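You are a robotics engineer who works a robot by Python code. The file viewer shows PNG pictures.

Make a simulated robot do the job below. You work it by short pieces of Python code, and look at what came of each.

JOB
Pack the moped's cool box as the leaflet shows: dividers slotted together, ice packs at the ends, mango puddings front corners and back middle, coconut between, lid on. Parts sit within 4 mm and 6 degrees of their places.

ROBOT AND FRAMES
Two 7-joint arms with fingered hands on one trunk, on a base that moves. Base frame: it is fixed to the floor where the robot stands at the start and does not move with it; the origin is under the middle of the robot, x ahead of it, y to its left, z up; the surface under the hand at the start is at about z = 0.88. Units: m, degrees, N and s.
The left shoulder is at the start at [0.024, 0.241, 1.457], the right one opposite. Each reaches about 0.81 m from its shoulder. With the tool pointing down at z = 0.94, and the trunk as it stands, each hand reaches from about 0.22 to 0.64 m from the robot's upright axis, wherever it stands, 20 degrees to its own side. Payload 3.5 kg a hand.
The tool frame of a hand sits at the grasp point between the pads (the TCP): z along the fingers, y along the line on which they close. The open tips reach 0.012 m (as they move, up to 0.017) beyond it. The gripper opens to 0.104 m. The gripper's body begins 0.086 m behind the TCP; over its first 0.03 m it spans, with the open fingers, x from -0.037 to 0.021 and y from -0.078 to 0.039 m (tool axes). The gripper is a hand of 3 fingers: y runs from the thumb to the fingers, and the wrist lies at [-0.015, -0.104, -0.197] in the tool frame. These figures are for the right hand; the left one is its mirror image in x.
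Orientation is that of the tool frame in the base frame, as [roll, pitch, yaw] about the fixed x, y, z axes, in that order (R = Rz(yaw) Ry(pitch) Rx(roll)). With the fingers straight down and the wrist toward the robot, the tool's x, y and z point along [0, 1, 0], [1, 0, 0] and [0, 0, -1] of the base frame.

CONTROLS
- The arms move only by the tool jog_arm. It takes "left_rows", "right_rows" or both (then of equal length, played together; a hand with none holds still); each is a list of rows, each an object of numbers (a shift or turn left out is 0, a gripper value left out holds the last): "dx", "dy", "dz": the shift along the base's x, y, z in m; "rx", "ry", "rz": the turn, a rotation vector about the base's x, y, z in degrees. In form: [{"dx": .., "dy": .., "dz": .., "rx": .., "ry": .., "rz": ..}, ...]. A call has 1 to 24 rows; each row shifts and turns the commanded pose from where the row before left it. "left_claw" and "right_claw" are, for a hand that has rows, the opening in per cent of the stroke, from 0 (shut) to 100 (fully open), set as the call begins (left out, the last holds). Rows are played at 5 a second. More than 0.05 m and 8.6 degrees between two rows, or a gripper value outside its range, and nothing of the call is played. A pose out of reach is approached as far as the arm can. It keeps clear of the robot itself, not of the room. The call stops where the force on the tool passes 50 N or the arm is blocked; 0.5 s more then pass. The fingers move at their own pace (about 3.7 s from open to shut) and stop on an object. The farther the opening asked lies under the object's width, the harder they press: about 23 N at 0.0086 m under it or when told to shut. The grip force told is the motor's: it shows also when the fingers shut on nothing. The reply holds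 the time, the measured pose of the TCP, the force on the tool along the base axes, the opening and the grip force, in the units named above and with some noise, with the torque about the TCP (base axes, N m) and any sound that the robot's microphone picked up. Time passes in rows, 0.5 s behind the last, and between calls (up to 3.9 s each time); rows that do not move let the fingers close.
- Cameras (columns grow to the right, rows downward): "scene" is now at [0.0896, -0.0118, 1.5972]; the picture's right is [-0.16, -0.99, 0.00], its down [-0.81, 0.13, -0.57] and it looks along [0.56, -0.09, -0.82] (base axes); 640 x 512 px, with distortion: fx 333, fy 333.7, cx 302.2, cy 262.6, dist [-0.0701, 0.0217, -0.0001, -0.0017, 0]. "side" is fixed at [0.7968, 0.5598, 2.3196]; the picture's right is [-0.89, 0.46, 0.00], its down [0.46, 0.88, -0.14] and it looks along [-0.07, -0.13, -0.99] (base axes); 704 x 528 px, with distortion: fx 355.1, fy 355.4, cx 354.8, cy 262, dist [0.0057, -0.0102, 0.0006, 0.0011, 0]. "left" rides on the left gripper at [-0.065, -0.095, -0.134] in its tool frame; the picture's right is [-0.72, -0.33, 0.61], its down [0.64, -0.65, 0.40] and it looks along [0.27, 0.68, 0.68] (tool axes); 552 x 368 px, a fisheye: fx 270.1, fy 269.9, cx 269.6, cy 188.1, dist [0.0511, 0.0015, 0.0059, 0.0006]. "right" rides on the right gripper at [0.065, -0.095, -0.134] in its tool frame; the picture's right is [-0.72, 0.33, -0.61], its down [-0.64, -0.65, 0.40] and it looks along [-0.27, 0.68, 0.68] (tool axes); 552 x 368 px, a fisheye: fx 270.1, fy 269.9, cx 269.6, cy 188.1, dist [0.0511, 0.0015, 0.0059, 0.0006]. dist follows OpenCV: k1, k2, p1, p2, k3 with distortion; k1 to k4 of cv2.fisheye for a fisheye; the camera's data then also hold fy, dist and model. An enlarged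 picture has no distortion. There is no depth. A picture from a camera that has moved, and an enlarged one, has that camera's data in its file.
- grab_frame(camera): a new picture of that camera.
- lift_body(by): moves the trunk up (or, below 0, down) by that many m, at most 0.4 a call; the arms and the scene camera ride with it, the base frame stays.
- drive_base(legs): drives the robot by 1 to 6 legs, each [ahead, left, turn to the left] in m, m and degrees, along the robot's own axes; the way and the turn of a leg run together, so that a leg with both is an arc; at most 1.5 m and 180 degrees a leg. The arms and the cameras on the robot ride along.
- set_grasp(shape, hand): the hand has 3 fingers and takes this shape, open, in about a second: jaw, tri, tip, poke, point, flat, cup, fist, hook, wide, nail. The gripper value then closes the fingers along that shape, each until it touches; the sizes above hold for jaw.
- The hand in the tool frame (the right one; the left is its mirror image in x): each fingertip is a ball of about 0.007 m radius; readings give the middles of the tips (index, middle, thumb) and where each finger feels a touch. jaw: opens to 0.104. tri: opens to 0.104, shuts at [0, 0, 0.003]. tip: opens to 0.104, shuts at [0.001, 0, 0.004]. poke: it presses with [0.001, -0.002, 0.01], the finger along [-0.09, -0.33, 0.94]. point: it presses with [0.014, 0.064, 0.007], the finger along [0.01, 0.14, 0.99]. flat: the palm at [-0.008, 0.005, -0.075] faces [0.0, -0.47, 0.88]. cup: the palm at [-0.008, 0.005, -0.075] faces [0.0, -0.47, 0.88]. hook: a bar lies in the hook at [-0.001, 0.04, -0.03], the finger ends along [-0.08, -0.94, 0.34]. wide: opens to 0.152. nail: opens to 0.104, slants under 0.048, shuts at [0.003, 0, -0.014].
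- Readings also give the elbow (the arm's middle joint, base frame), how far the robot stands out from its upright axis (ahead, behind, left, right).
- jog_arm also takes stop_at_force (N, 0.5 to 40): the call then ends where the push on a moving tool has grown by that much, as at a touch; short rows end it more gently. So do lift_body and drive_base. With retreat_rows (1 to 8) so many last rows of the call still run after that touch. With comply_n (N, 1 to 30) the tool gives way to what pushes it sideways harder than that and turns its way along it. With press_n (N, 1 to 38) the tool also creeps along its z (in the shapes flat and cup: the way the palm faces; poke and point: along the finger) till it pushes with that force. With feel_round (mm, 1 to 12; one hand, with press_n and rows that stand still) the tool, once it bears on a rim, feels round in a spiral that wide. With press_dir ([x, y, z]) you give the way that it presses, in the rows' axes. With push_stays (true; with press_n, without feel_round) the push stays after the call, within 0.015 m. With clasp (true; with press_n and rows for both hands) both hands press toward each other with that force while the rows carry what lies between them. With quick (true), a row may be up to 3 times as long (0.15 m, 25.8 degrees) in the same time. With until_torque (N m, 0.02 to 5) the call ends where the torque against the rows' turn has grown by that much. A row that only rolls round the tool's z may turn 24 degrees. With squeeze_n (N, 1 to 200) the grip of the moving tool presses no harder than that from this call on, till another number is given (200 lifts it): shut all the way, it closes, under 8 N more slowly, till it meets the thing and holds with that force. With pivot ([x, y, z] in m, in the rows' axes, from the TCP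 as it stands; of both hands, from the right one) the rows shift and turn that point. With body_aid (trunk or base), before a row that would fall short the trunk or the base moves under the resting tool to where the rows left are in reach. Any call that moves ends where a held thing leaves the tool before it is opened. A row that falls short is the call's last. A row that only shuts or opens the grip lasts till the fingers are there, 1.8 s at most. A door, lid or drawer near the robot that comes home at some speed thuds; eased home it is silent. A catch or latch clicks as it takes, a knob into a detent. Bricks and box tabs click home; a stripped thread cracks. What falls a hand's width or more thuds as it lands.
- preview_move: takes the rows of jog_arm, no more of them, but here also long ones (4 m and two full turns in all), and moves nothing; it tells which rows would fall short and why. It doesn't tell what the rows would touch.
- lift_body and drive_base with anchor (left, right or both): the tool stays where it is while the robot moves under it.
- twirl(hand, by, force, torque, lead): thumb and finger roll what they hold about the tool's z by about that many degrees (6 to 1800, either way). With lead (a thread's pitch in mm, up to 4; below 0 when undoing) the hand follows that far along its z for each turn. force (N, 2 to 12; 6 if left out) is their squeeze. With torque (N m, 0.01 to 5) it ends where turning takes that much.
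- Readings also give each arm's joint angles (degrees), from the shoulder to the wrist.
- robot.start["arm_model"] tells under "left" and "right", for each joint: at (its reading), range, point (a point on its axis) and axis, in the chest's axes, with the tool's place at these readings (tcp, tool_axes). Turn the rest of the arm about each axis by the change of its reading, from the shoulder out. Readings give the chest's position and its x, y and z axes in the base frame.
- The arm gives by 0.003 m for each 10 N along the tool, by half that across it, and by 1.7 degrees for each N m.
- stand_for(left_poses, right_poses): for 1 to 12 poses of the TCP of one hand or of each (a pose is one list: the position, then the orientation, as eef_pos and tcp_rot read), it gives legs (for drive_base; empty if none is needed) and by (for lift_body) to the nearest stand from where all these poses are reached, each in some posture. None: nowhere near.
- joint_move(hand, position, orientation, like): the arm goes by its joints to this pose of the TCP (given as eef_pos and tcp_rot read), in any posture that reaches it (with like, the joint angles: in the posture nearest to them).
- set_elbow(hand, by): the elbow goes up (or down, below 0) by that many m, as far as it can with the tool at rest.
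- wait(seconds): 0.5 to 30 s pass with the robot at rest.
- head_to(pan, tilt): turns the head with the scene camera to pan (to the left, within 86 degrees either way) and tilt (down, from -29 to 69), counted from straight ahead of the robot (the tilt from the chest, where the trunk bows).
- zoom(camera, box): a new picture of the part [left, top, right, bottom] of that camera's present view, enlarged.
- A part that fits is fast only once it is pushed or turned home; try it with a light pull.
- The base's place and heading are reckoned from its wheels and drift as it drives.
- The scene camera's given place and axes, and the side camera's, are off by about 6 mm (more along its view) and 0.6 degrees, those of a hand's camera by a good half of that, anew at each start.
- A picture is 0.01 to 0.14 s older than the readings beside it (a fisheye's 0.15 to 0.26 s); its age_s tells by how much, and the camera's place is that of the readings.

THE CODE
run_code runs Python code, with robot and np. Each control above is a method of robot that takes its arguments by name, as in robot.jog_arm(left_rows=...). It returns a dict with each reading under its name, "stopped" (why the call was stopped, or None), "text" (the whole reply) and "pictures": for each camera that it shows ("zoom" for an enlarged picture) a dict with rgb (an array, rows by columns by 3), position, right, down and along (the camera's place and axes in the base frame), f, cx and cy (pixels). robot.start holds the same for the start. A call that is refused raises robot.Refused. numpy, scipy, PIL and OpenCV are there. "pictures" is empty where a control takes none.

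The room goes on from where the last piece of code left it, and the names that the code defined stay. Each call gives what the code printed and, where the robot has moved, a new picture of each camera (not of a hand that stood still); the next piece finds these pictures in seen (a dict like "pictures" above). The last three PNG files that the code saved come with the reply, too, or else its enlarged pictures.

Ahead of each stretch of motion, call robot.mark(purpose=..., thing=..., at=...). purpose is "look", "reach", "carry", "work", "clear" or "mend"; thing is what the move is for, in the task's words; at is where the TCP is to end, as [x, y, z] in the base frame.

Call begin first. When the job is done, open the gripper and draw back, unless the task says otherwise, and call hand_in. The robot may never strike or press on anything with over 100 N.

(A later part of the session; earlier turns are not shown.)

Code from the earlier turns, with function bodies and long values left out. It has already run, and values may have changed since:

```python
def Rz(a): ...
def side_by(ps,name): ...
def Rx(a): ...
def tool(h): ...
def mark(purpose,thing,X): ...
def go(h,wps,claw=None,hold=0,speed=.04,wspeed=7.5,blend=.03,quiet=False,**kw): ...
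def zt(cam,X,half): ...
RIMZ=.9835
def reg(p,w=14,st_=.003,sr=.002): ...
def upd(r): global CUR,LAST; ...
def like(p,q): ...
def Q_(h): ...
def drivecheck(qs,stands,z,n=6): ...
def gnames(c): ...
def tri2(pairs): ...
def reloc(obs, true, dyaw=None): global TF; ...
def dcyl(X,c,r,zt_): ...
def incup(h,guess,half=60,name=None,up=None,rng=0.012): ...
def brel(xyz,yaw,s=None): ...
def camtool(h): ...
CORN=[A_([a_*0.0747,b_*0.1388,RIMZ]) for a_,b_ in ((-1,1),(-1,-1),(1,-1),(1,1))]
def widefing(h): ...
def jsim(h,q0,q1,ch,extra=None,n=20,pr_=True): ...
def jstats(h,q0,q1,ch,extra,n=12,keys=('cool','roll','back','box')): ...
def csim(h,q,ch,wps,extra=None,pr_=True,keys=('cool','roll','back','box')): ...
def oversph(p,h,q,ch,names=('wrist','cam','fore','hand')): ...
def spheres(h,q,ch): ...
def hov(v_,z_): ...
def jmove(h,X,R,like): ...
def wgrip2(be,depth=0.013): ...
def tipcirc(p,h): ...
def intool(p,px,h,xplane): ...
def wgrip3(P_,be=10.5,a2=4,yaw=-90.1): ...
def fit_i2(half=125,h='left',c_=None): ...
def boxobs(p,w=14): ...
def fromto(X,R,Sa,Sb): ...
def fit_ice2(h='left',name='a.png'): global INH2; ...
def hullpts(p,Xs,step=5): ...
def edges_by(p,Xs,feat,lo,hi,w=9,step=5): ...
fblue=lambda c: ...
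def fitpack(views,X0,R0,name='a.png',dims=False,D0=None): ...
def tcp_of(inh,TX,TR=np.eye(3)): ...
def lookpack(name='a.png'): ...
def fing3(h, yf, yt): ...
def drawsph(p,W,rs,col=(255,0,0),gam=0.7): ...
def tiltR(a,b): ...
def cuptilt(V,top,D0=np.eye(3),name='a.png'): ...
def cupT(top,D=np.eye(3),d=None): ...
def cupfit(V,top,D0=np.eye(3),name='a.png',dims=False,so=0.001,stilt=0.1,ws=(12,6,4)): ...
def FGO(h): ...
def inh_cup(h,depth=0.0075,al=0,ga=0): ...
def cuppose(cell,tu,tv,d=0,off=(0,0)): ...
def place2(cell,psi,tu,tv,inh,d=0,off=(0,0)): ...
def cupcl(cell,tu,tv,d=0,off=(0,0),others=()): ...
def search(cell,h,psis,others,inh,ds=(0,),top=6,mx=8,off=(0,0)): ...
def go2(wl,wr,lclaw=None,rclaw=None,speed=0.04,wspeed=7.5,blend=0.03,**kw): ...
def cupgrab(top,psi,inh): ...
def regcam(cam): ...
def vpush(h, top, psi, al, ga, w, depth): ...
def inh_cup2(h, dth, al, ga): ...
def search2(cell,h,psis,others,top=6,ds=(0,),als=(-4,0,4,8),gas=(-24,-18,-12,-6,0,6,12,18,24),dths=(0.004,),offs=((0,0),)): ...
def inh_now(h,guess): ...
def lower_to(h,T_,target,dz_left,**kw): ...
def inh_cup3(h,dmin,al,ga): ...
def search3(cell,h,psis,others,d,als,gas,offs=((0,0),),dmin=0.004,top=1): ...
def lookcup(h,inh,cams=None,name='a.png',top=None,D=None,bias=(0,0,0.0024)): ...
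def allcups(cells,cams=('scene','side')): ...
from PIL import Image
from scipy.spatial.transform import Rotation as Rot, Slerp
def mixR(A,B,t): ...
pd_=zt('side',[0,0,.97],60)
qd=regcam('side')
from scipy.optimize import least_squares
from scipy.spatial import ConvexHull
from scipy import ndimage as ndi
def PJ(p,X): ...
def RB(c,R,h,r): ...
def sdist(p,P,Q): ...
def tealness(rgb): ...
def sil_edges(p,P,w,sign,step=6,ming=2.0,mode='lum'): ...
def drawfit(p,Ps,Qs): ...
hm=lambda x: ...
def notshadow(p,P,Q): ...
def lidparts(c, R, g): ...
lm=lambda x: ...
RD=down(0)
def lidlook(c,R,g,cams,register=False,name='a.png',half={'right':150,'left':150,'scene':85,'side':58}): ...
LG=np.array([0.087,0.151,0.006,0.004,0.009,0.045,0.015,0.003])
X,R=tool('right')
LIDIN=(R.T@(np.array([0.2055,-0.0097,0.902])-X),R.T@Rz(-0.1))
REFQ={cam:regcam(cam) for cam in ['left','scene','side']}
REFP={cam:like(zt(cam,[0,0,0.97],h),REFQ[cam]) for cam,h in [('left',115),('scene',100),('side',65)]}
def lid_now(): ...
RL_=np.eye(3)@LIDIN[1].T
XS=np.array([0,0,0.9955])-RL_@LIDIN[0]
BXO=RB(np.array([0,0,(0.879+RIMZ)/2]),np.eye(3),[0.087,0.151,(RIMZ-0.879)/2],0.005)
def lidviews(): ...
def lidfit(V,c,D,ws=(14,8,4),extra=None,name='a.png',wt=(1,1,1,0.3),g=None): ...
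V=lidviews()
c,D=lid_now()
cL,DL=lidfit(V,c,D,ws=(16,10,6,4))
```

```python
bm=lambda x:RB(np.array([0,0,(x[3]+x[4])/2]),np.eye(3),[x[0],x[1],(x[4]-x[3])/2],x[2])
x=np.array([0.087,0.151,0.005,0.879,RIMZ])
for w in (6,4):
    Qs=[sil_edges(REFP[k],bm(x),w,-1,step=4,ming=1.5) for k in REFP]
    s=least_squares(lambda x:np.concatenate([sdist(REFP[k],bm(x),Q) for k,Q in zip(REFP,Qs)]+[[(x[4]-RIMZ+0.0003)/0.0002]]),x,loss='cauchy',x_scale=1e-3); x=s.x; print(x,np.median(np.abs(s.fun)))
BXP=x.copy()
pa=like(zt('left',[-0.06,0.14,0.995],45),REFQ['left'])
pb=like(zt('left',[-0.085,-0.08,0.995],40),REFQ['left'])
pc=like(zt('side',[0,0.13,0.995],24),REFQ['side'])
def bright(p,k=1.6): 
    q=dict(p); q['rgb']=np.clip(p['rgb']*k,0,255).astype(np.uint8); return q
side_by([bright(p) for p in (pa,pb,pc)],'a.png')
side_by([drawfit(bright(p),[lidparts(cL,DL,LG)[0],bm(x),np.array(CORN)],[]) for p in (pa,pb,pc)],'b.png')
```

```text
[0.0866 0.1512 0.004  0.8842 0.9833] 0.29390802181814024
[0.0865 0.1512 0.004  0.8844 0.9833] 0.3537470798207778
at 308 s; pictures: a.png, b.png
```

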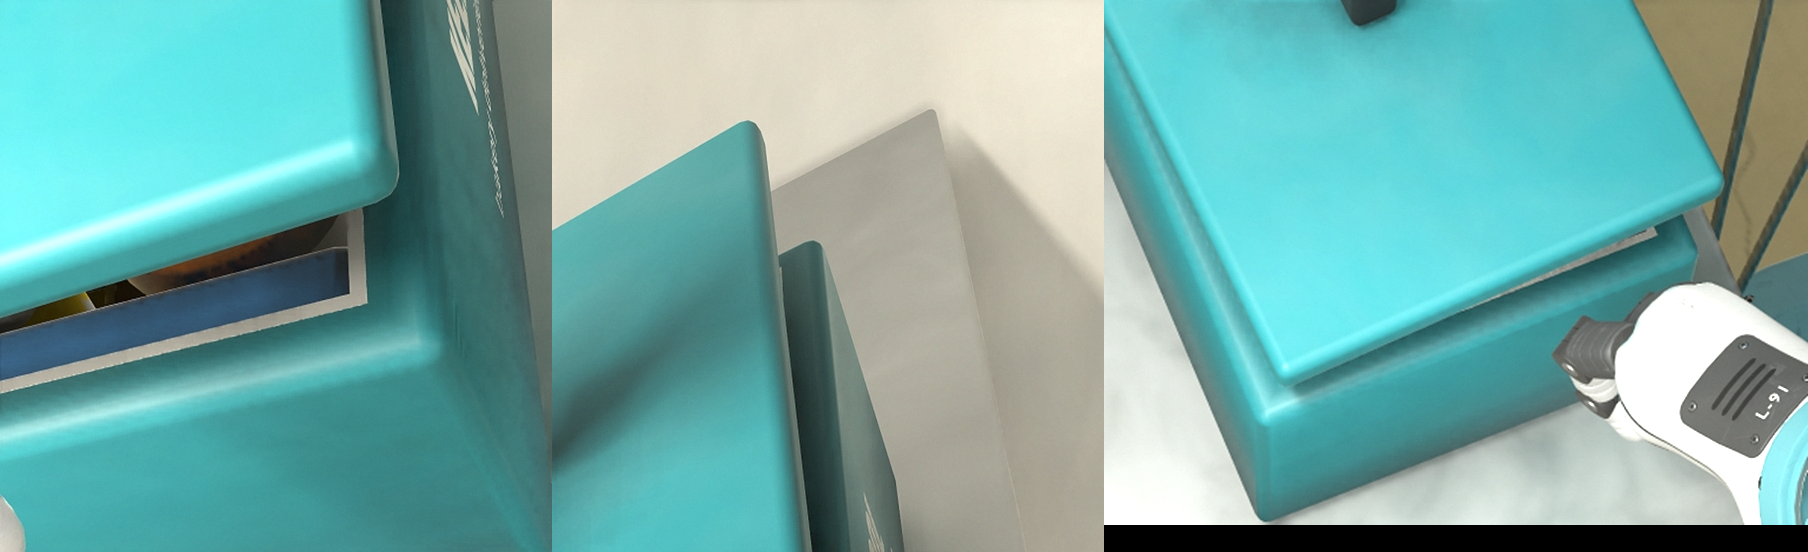

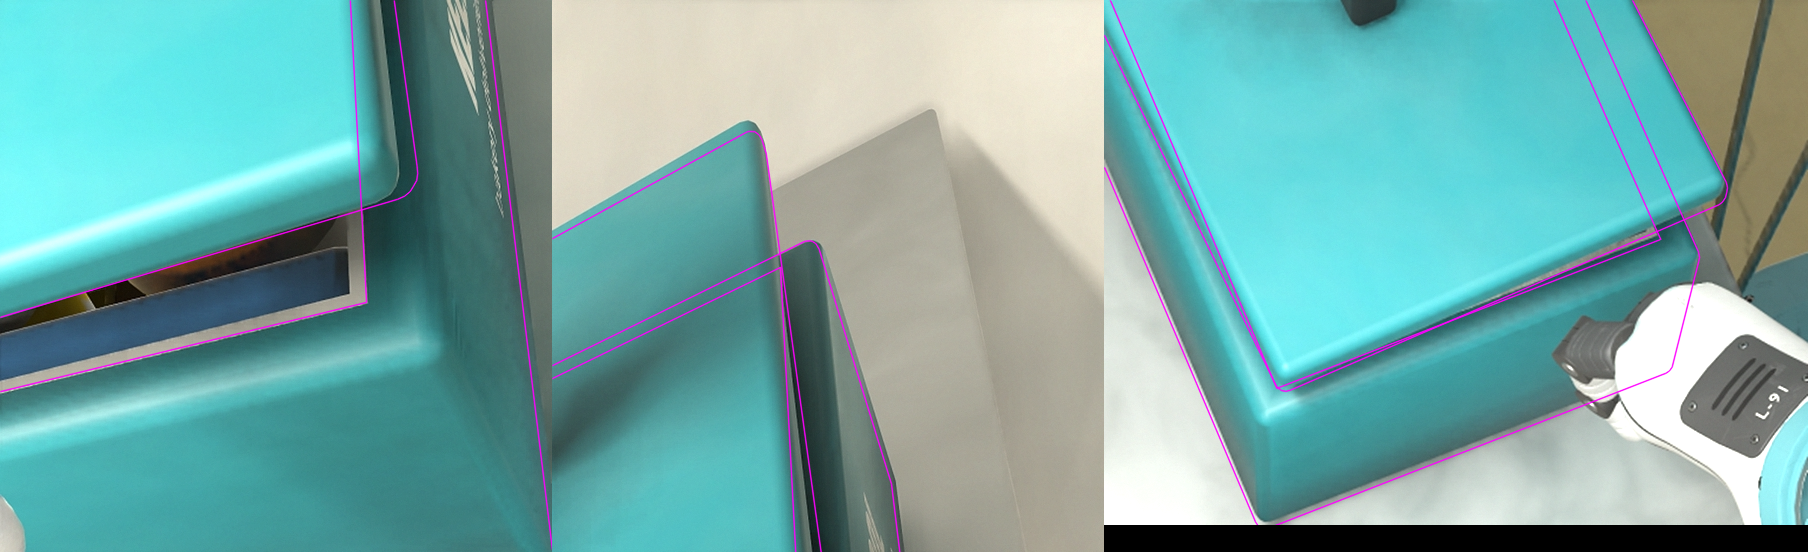

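```python
q1=reg(pd_)
for nm,q in [('raw',pd_),('reg',q1),('likeREF',like(pd_,REFQ['side'])),('like qd',like(pd_,qd)),('like q1',like(pd_,q1))]:
    print(nm,np.round(PJ(q,np.array(CORN)),1).tolist(),q['position'])
im=drawfit(q1,[np.array(CORN),bm(BXP)],[])['rgb']
Image.fromarray(im[60:500,190:520]).resize((990,1320),Image.BICUBIC).save('a.png')
print(pd_.keys(), pd_['raw'].keys(), pd_['f'],pd_['cx'],pd_['cy'],pd_['rgb'].shape, pc['f'],pc['cx'],pc['cy'],pc['rgb'].shape)
```

```text
reg side 160 shift mm [-0.6 -2.6 -2.4] rot [ 0.04  0.01 -0.01] rms px 0.05
raw [[489.8, 359.9], [374.1, 100.1], [225.7, 155.9], [338.1, 418.5]] [0.3011 0.6805 2.3233]
reg [[489.8, 360.6], [373.9, 100.1], [225.2, 156.0], [337.8, 419.3]] [0.3005 0.6779 2.3209]
likeREF [[490.9, 362.3], [373.5, 99.0], [223.1, 155.7], [337.3, 421.9]] [0.2978 0.6694 2.3064]
like qd [[490.9, 362.3], [373.6, 99.0], [223.3, 155.6], [337.4, 421.8]] [0.2988 0.6688 2.3068]
like q1 [[489.8, 360.6], [373.9, 100.1], [225.2, 156.0], [337.8, 419.3]] [0.3005 0.6779 2.3209]
dict_keys(['position', 'right', 'down', 'along', 'f', 'cx', 'cy', 'age_s', 'rgb', 'raw', 'cam']) dict_keys(['position', 'right', 'down', 'along', 'f', 'cx', 'cy', 'age_s', 'rgb']) 1552.2 329.7 852.0 (525, 704, 3) 3880.5 153.3 1463.2 (525, 704, 3)
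at 308 s; pictures: a.png
```

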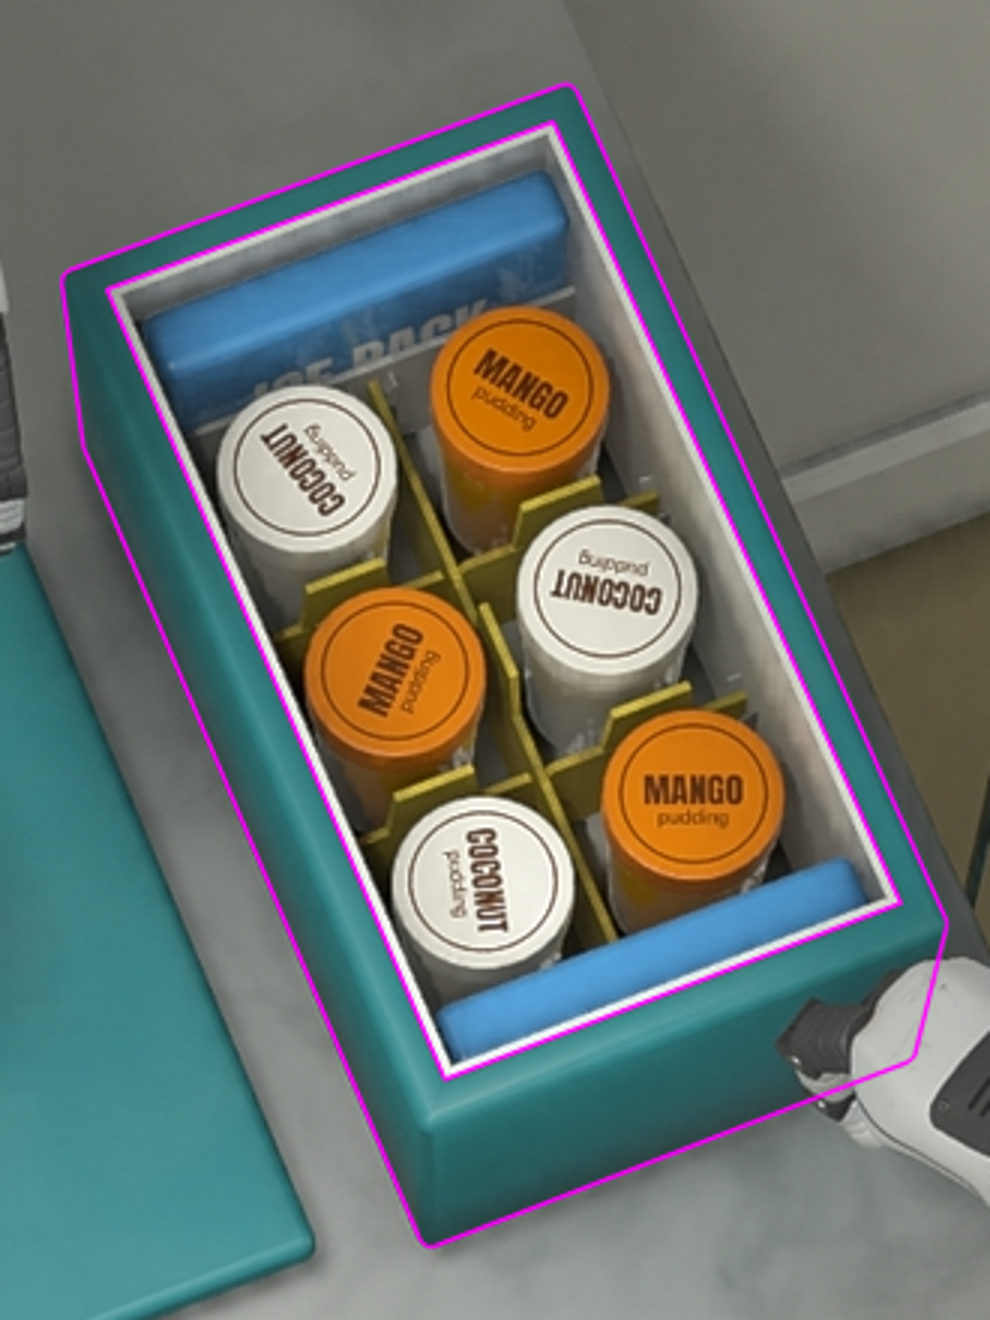

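```python
REFQ['side']=q1
def any_edges(p,P,w,step=5,ming=3.0):
    q=PJ(p,P); H=ConvexHull(q); Vv=q[H.vertices]; cen=Vv.mean(0)
    f=p['rgb'].astype(float); g=[ndi.gaussian_filter(f[...,i],0.8) for i in range(3)]
    out=[]; acc=0
    for a,b in zip(Vv,np.roll(Vv,-1,0)):
        L=np.linalg.norm(b-a)
        if L<1e-6: continue
        t=(b-a)/L; n=np.array([t[1],-t[0]]); n*=np.sign(n@(a-cen))
        while acc<L:
            x=a+t*acc; acc+=step
            s=np.arange(-w-4,w+4.01,0.25); pts=x+s[:,None]*n
            if pts.min()<1 or pts[:,0].max()>f.shape[1]-2 or pts[:,1].max()>f.shape[0]-2: continue
            v=np.array([ndi.map_coordinates(gi,[pts[:,1],pts[:,0]],order=1) for gi in g]).T
            tl=(v[:,1]+v[:,2])/2-v[:,0]; rt=tl/(v.mean(1)+10)
            d=np.linalg.norm(np.gradient(v,axis=0),axis=1)*4
            i=16+np.argmax(d[16:-16])
            if d[i]<ming*2 or rt[i-14]<0.15 or i==16 or i==len(d)-17: continue
            out.append(pts[i])
        acc-=L
    return np.array(out).reshape(-1,2)
def lidviews():
    spec=[('left',[0,0,0.99],115),('scene',[0,0,0.99],85),('side',[0,0,0.99],52),('left',[-0.06,0.14,0.995],45),('left',[-0.085,-0.08,0.995],40),('side',[0,0.13,0.995],24)]
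    return [like(zt(cam,X,h),REFQ[cam]) for cam,X,h in spec]
def lidfit(V,c,D,ws=(8,5,3),extra=None,wt=(1,1,1,0.5,0.5,0.5),free=False):
    x=np.r_[np.zeros(6),LG[:4]]
    pose=lambda x:(c+x[:3],Rot.from_rotvec(x[3:6]).as_matrix()@D)
    G=lambda x:np.r_[x[6:],LG[4:]]
    for it,w in enumerate(ws):
        S_,H_=lidparts(*pose(x),G(x)); Qs=[]
        for p,k in zip(V,wt):
            if it==0 and len(ws)>2:
                Q=sil_edges(p,S_,w/k,-1,step=4,ming=1.5)
                if len(Q): Q=Q[sdist(p,bm(BXP),Q)>2.0]
            else: Q=any_edges(p,S_,w/k)
            Qs.append(Q)
        if extra and it==0:
            for i,E in extra.items(): Qs[i]=np.vstack([Qs[i]]+[E]*12)
        def res(x):
            S_,H_=lidparts(*pose(x),G(x))
            return np.concatenate([k*sdist(p,S_,Q) for p,Q,k in zip(V,Qs,wt) if len(Q)])
        if free and it>0:
            s=least_squares(res,x,loss='cauchy',f_scale=0.7,x_scale=[1e-3]*3+[0.01]*3+[1e-3]*4); x=s.x
        else:
            g_=x[6:]; s=least_squares(lambda y:res(np.r_[y,g_]),x[:6],loss='soft_l1' if it==0 else 'cauchy',f_scale=0.7,x_scale=[1e-3]*3+[0.01]*3); x=np.r_[s.x,g_]
    c2,D2=pose(x); S_,H_=lidparts(c2,D2,G(x))
    print('lid',c2,'rpy',Rot.from_matrix(D2).as_euler('xyz',degrees=True),x[6:],[ (len(Q),round(float(np.median(np.abs(sdist(p,S_,Q)))),2)) for p,Q in zip(V,Qs) if len(Q)])
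    ims=[drawfit(bright(p,1.3),[S_,H_],[]) for p,Q in zip(V,Qs)]
    side_by(ims[:3],'a.png'); side_by(ims[3:],'b.png')
    return c2,D2,G(x)
LG[:4]=[0.0866,0.1508,0.006,0.004]
V=lidviews()
E=np.array([(378,2),(388,80),(397,150),(360,208),(240,245),(120,283),(2,319)],float)
cL,DL,g_=lidfit(V,cL,DL,ws=(8,4,3,2),extra={3:E},free=True)
```

```text
lid [0.0002 0.0014 1.0274] rpy [1.5162 0.0994 2.5581] [0.0862 0.1508 0.0081 0.0045] [(138, 0.34), (204, 0.37), (206, 0.35), (81, 0.17), (46, 0.3), (205, 0.38)]
at 308 s; pictures: a.png, b.png
```

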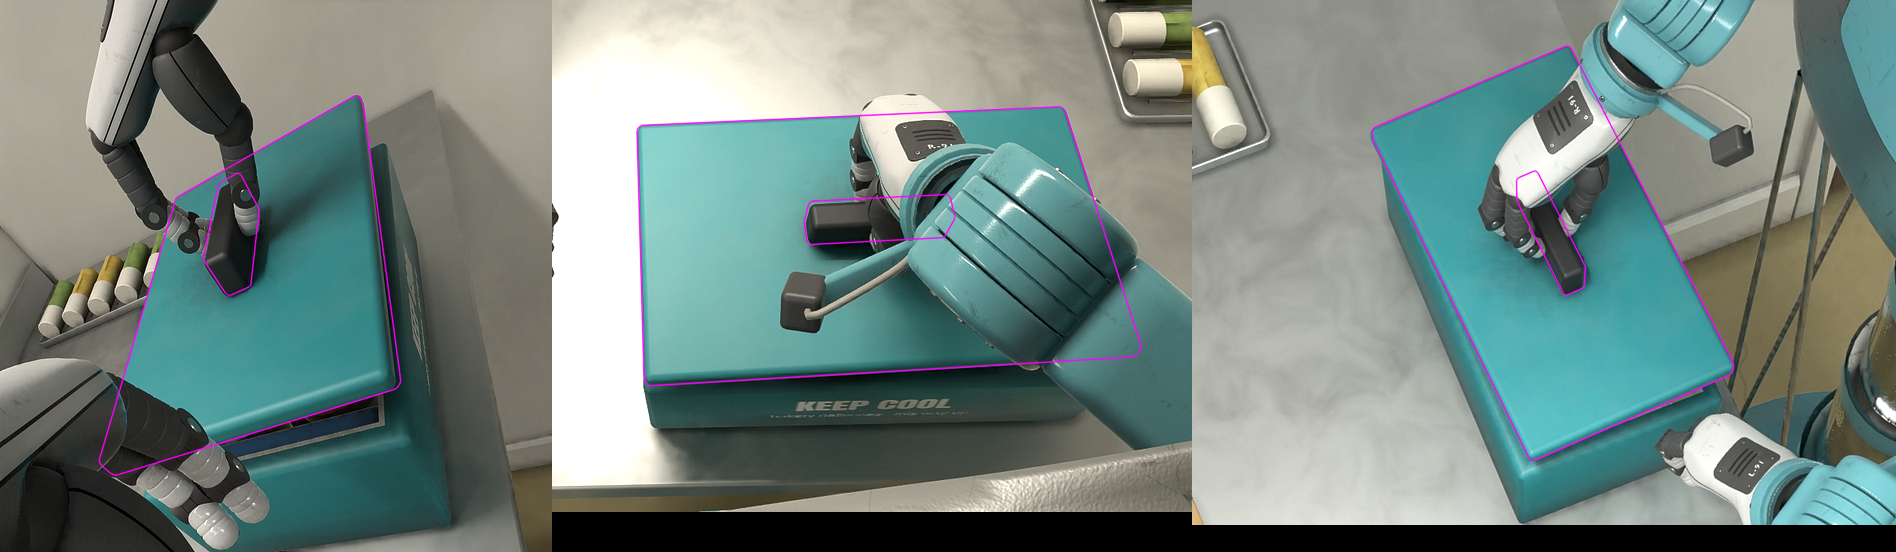

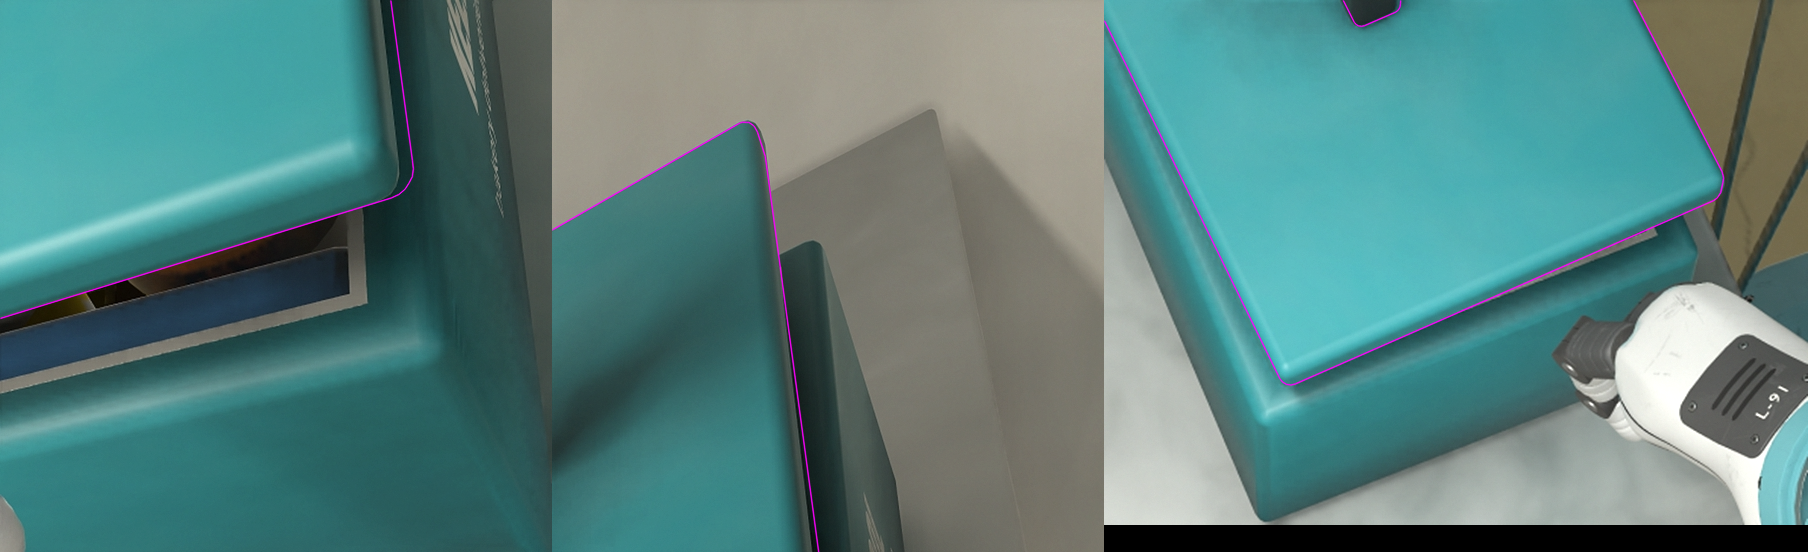

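```python
r=robot.wait(seconds=1.0); upd(r)
print(r['right_touch'],r['right_fingertips'],r['right_mean force'],tool('right')[0])
V=lidviews(); print([p['age_s'] for p in V])
LG[:4]=[0.0865,0.1508,0.0075,0.0042]
cL2,DL2,g_=lidfit(V,cL,DL,ws=(12,6,4,3,2),free=True)
```

```text
[[0.0079, 0.008, 0.0036], [-0.0107, 0.0089, 0.0044], [0.0013, -0.0089, 0.0035]] [[0.0077, 0.0122, 0.0039], [-0.0103, 0.0143, 0.0039], [0.0016, -0.0134, 0.0034]] [0.17, -0.07, -3.25] [ 0.0008 -0.0008  1.0437]
[0.205, 0.091, 0.12, 0.205, 0.205, 0.12]
lid [-0.0001  0.0006  1.0254] rpy [1.4146 0.1286 2.6612] [0.0867 0.1515 0.0069 0.0043] [(164, 0.25), (214, 0.46), (213, 0.46), (103, 0.45), (49, 0.48), (209, 0.45)]
at 309 s; pictures: scene, side, a.png, b.png
```

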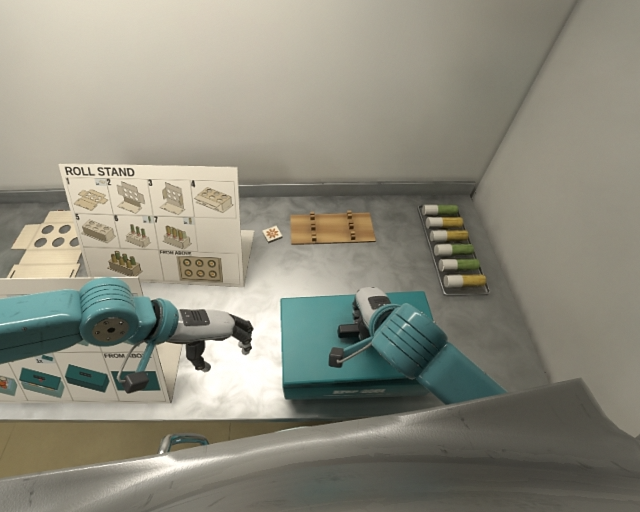

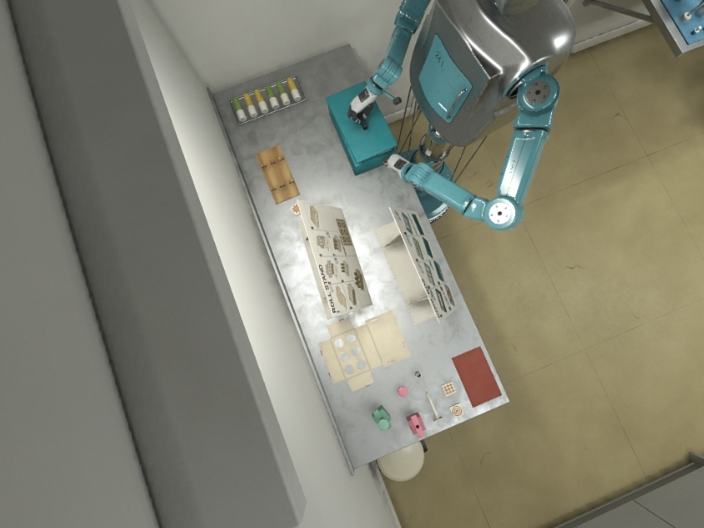

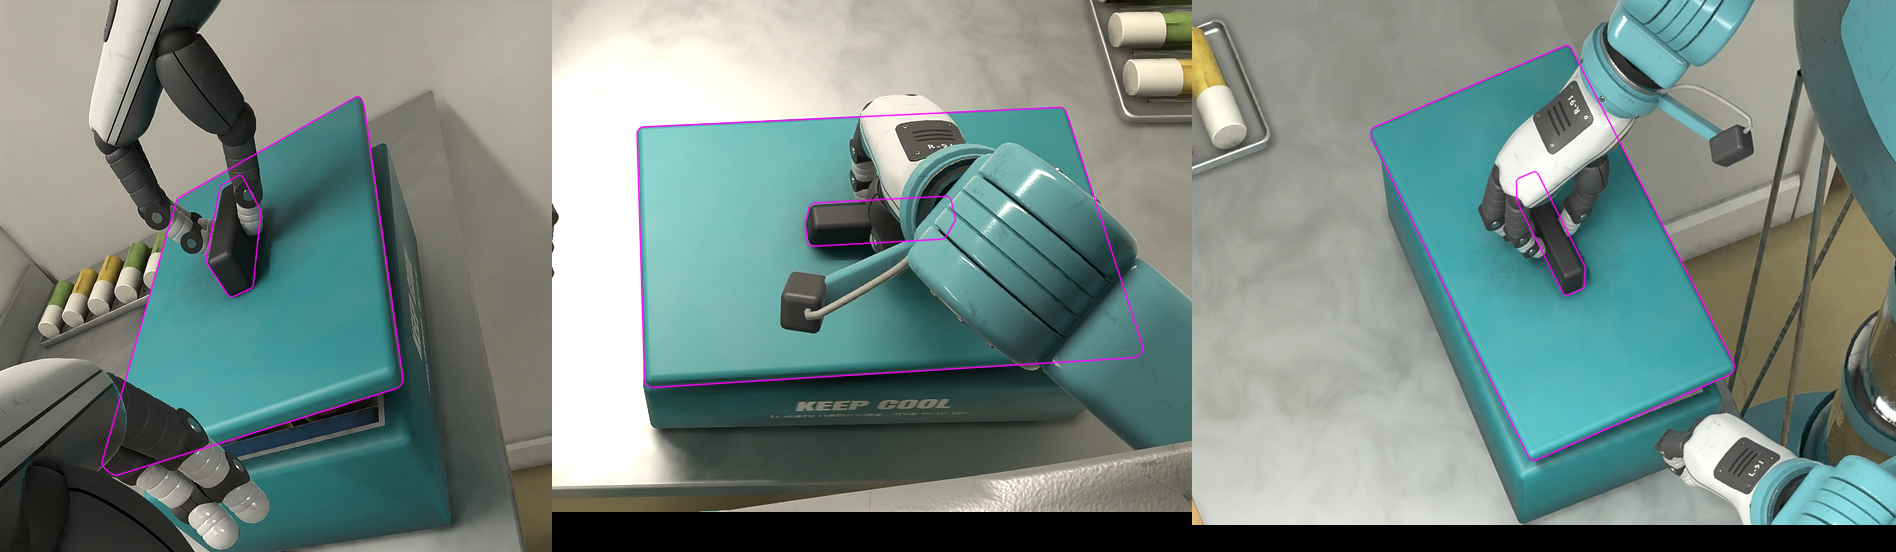

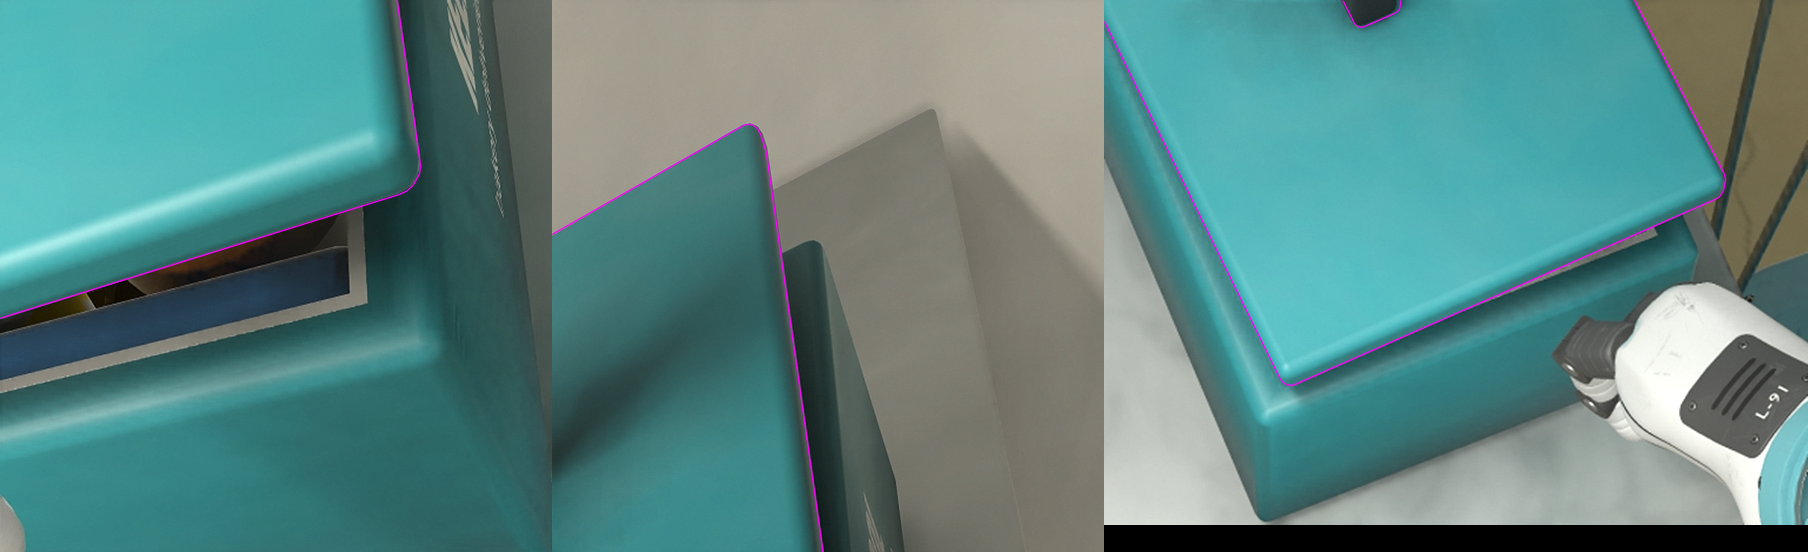

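```python
LG[:4]=[0.0866,0.1512,0.007,0.0042]
X,R=tool('right')
LIDIN=(R.T@(cL2-X),R.T@DL2)
RL_=LIDIN[1].T
ZT=RIMZ+0.014
XS=np.array([0,0,ZT])-RL_@LIDIN[0]; print(XS)
mark('carry','lid',XS)
go('right',[(XS+[0,0,0.015],RL_)],speed=0.003,wspeed=0.8,hold=3)
c,D=lid_now(); print(c,Rot.from_matrix(D).as_euler('xyz',degrees=True))
V=lidviews()
cL3,DL3,g_=lidfit(V,c,D,ws=(10,6,4,3,2))
```

```text
[ 0.0008 -0.001   1.0158]
right tcp [-0.0005 -0.0001  1.0311] rot [-2.1  0.  -2.7] F [-0.4  0.4 -2.4] T [-0.    0.02  0.02] w 0.0108 22.9 q [ -7.  20. -37. 125. -19. -84.  50.] (0.096, 'hand', 'box') t 310.7
   stopped: None {'left_mean force': [0.04, 0.29, 0.07], 'right_mean force': [0.05, -0.19, -3.51], 'right_touch': [[0.0028, 0.0095, 0.0042], [-0.0099, 0.0074, 0.0036], [0.0018, -0.009, 0.0032]], "right joints allow a turn about the tool's z of": [40.0, -290.0]}
[-0.0012  0.0008  1.0128] [-0.2982 -0.0859  0.1671]
lid [-0.0055  0.002   1.0163] rpy [-0.951  -2.2274 -7.8862] [0.0866 0.1512 0.007  0.0042] [(76, 0.51), (54, 0.7), (62, 1.01), (17, 1.94), (82, 0.25), (64, 1.89)]
at 311 s; pictures: scene, right, side, a.png, b.png
```

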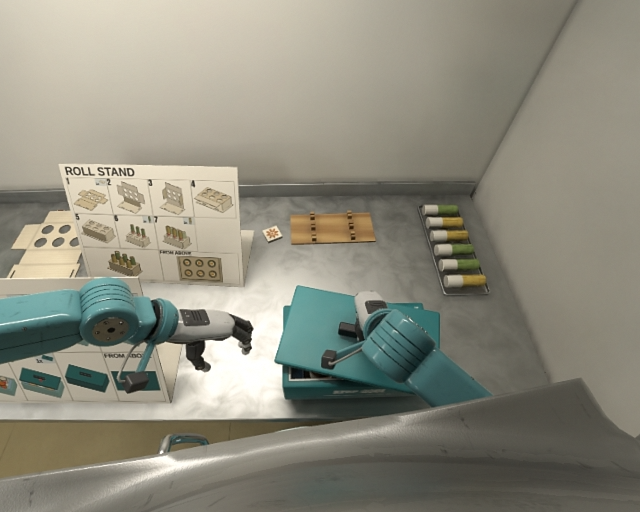

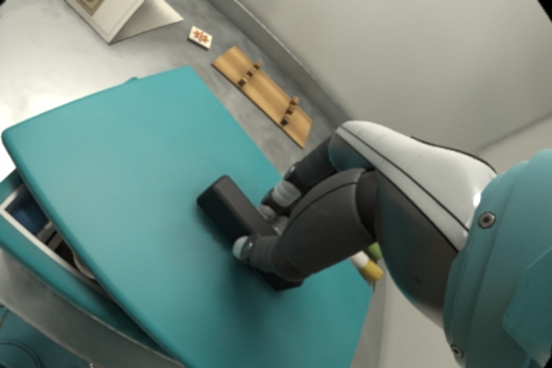

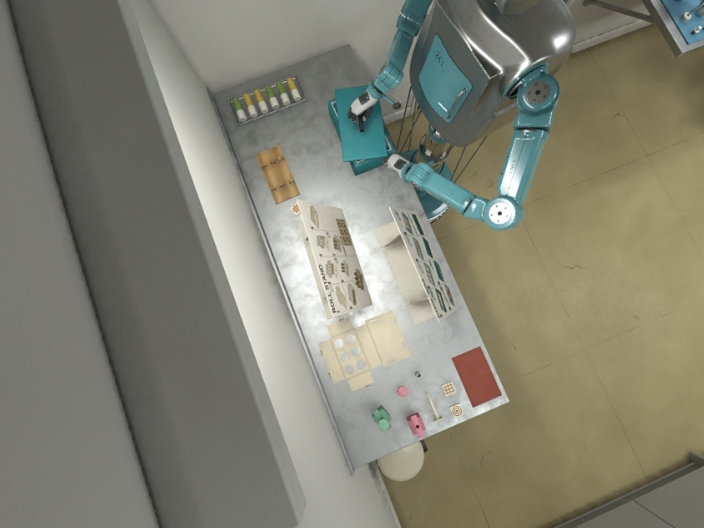

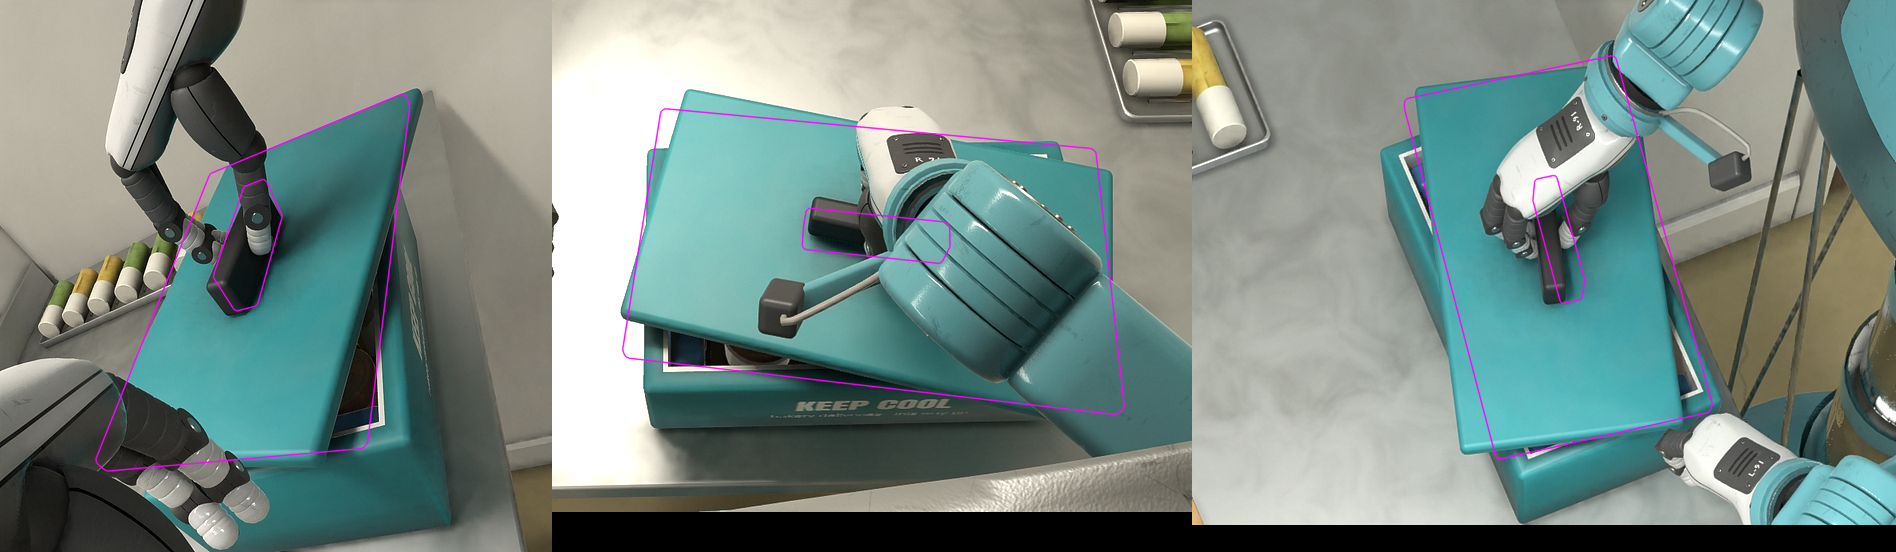

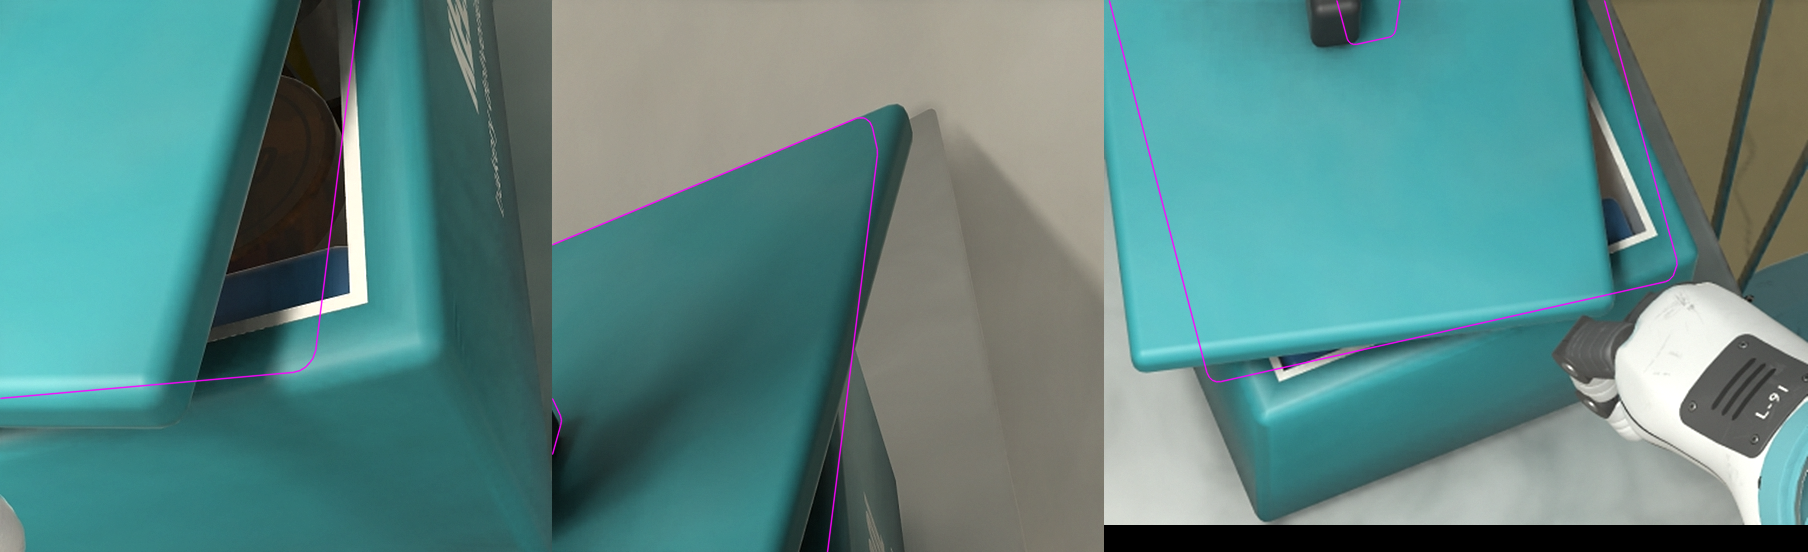

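```python
print(LAST['right_fingertips'],LAST['right_touch'],LAST['text'][:600])
cL3,DL3,g_=lidfit(V,c,Rz(-15.5),ws=(14,8,4,3,2))
pr_=zt('right',tool('right')[0],55); pl_=zt('left',tool('right')[0]+[0,0,0.01],32); ps_=zt('side',tool('right')[0],16)
side_by([bright(p,1.4) for p in (pr_,pl_,ps_)],'c.png')
```

```text
[[0.003, 0.0136, 0.0045], [-0.0114, 0.0124, 0.0028], [0.0033, -0.0126, 0.003]] [[0.0028, 0.0095, 0.0042], [-0.0099, 0.0074, 0.0036], [0.0018, -0.009, 0.0032]] time_s: 310.7
left_eef_pos: [0.4155, 0.1625, 1.0483]
left_tcp_rot: [-179.9, 9.8, 23.0]
left_force: [-0.2, 0.6, 0.5]
left_mean force: [0.04, 0.29, 0.07]
left_wrist_torque: [-0.03, 0.0, 0.01]
left_grip_width: 0.0577
left_finger_force: 0.0
left_shape: wide
left_fingertips: [[-0.0054, 0.0354, 0.0036], [0.0106, 0.0353, 0.0045], [0.0001, -0.0373, 0.0029]]
left_joint angles: [60.3, 49.4, -100.4, 113.5, 68.6, -31.9, -2.2]
left_elbow: [0.3086, 0.5073, 1.3554]
right_eef_pos: [0.4424, -0.0906, 1.0311]
right_tcp_rot: [180.0, 2.1, 82.2]
right_force: [-0.4, 0.4, -2.4]
right_mean force: [0.05, -0.19, -3.51]

lid [ 0.0003 -0.0018  1.0117] rpy [ -2.3564   0.1656 -14.6567] [0.0866 0.1512 0.007  0.0042] [(160, 0.24), (159, 0.82), (185, 0.81), (118, 0.46), (165, 0.52), (134, 0.92)]
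at 311 s; pictures: a.png, b.png, c.png
```

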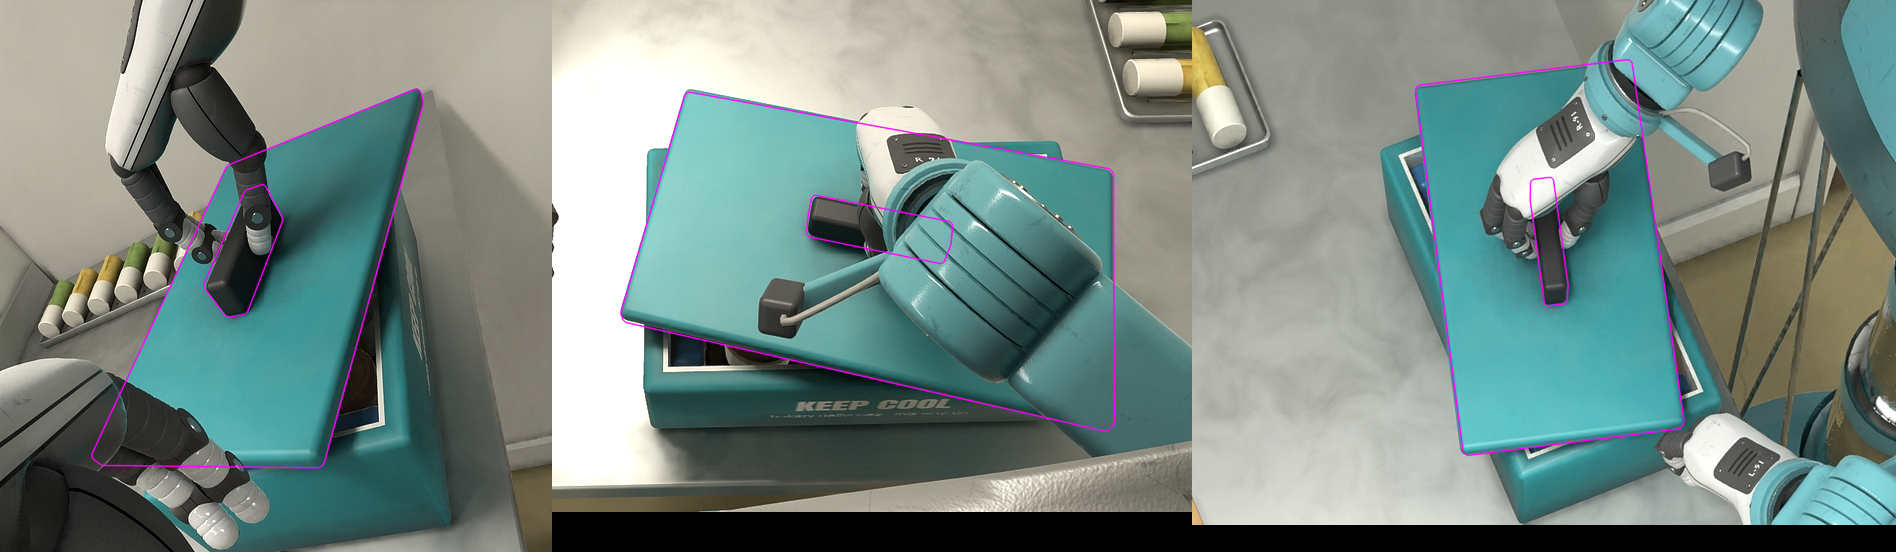

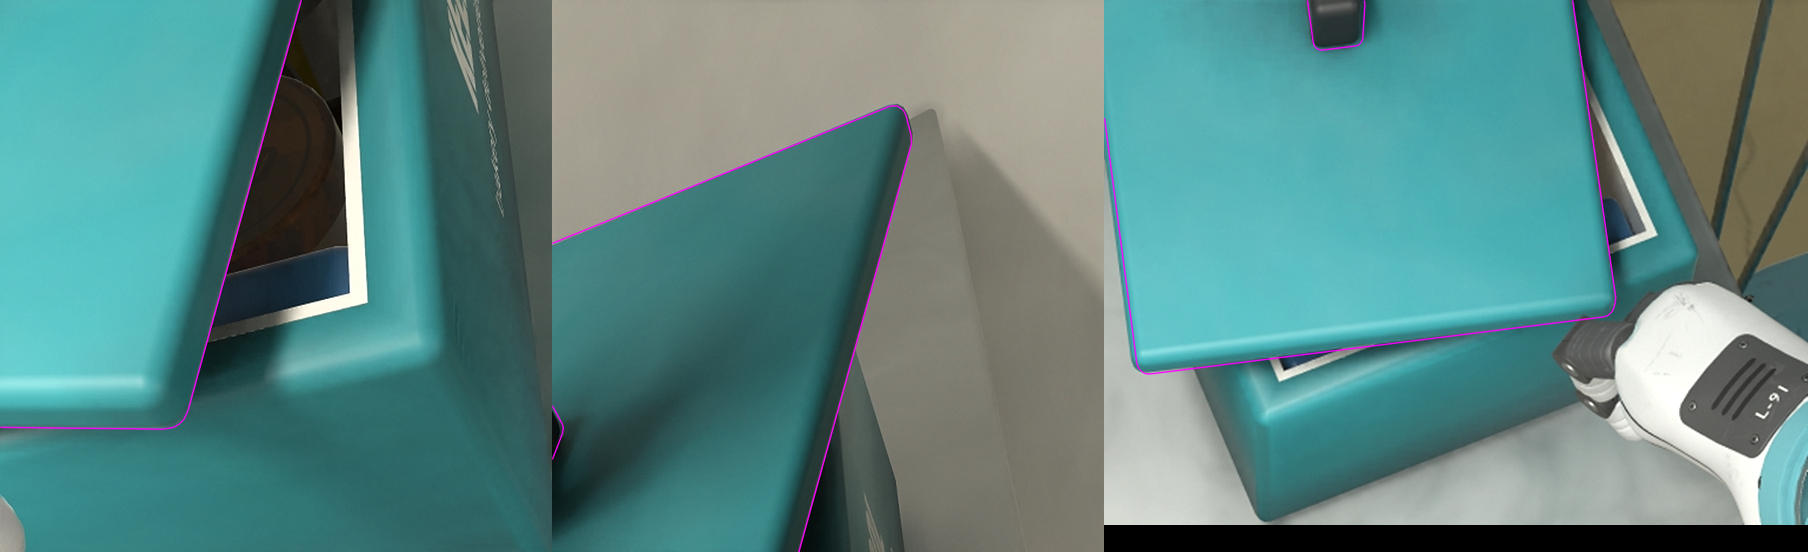

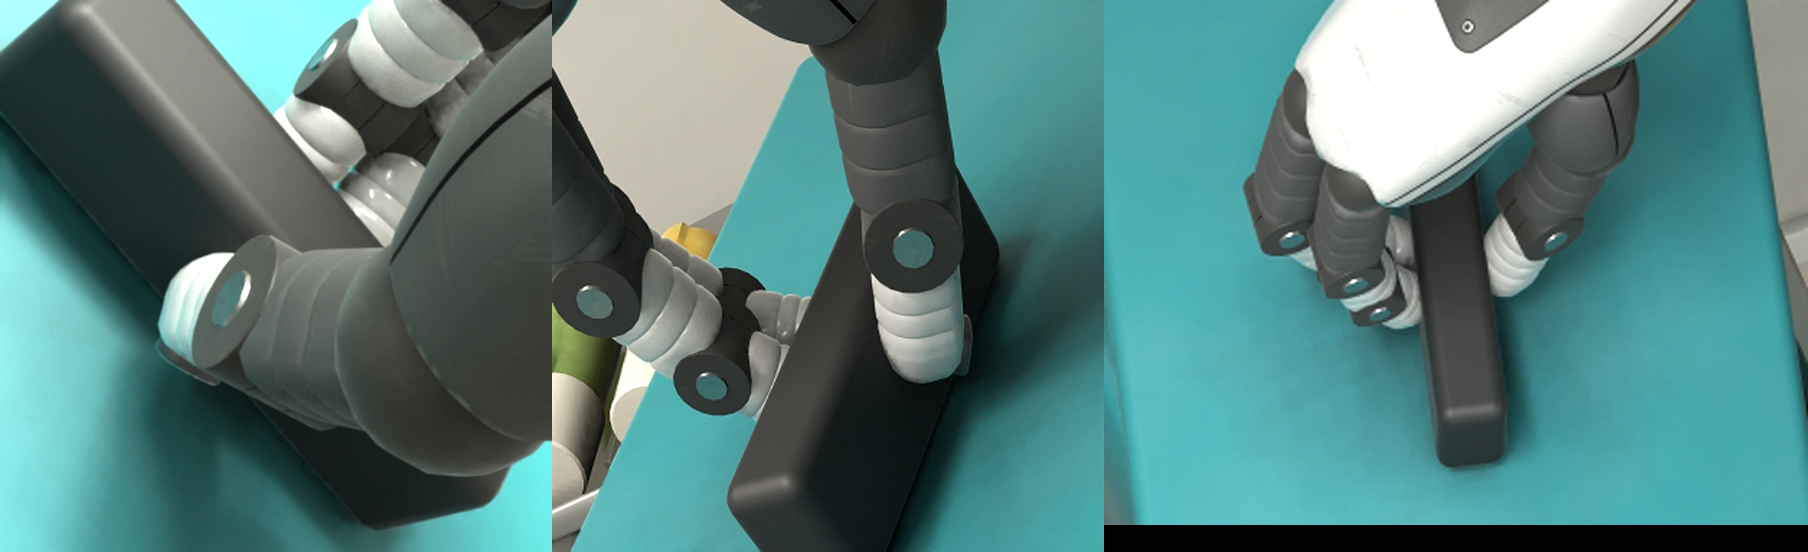

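```python
X,R=tool('right')
R2=Rz(2.7)@Rx(2.0)@R
mark('mend','lid',X+[0,0,0.005])
go('right',[(X+[0.0005,0,0.005],R2)],speed=0.002,wspeed=0.9,hold=5,squeeze_n=11)
print(LAST['right_fingertips'])
V=lidviews()
def lidcoarse(V,c,yaws=np.arange(-24,24.1,1.0)):
    best=[]
    for y in yaws:
        S_,_=lidparts(c,Rz(y),LG)
        best.append(sum(len(any_edges(V[i],S_,3,step=12)) for i in (1,2)))
    return yaws[int(np.argmax(best))]
c,D=lid_now(); y0=lidcoarse(V,c); print(y0)
cL3,DL3,g_=lidfit(V,c,Rz(y0),ws=(14,8,4,3,2))
```

```text
right tcp [ 0.0008 -0.      1.0353] rot [ 0.1  0.  -0.1] F [ 0.4 -0.5 -2.8] T [ 0.   -0.01 -0.03] w 0.013 10.6 q [ -8.  22. -36. 126. -15. -82.  49.] (0.101, 'hand', 'box') t 313.0
   stopped: None {'left_mean force': [-0.05, -0.1, -0.18], 'right_mean force': [0.22, 0.19, -3.37], 'right_touch': [[0.0068, 0.0083, 0.0041], [-0.0115, 0.0075, 0.0036], [-0.0001, -0.0097, 0.0035]], "right joints allow a turn about the tool's z of": [40.0, -290.0]}
[[0.0053, 0.013, 0.0035], [-0.0109, 0.0127, 0.0035], [-0.0002, -0.0156, 0.0025]]
1.0
lid [-0.0001 -0.0004  1.0165] rpy [2.7304 0.3942 1.3831] [0.0866 0.1512 0.007  0.0042] [(160, 0.24), (216, 0.45), (211, 0.5), (116, 0.85), (54, 0.52), (160, 0.91)]
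at 313 s; pictures: scene, right, side, a.png, b.png
```

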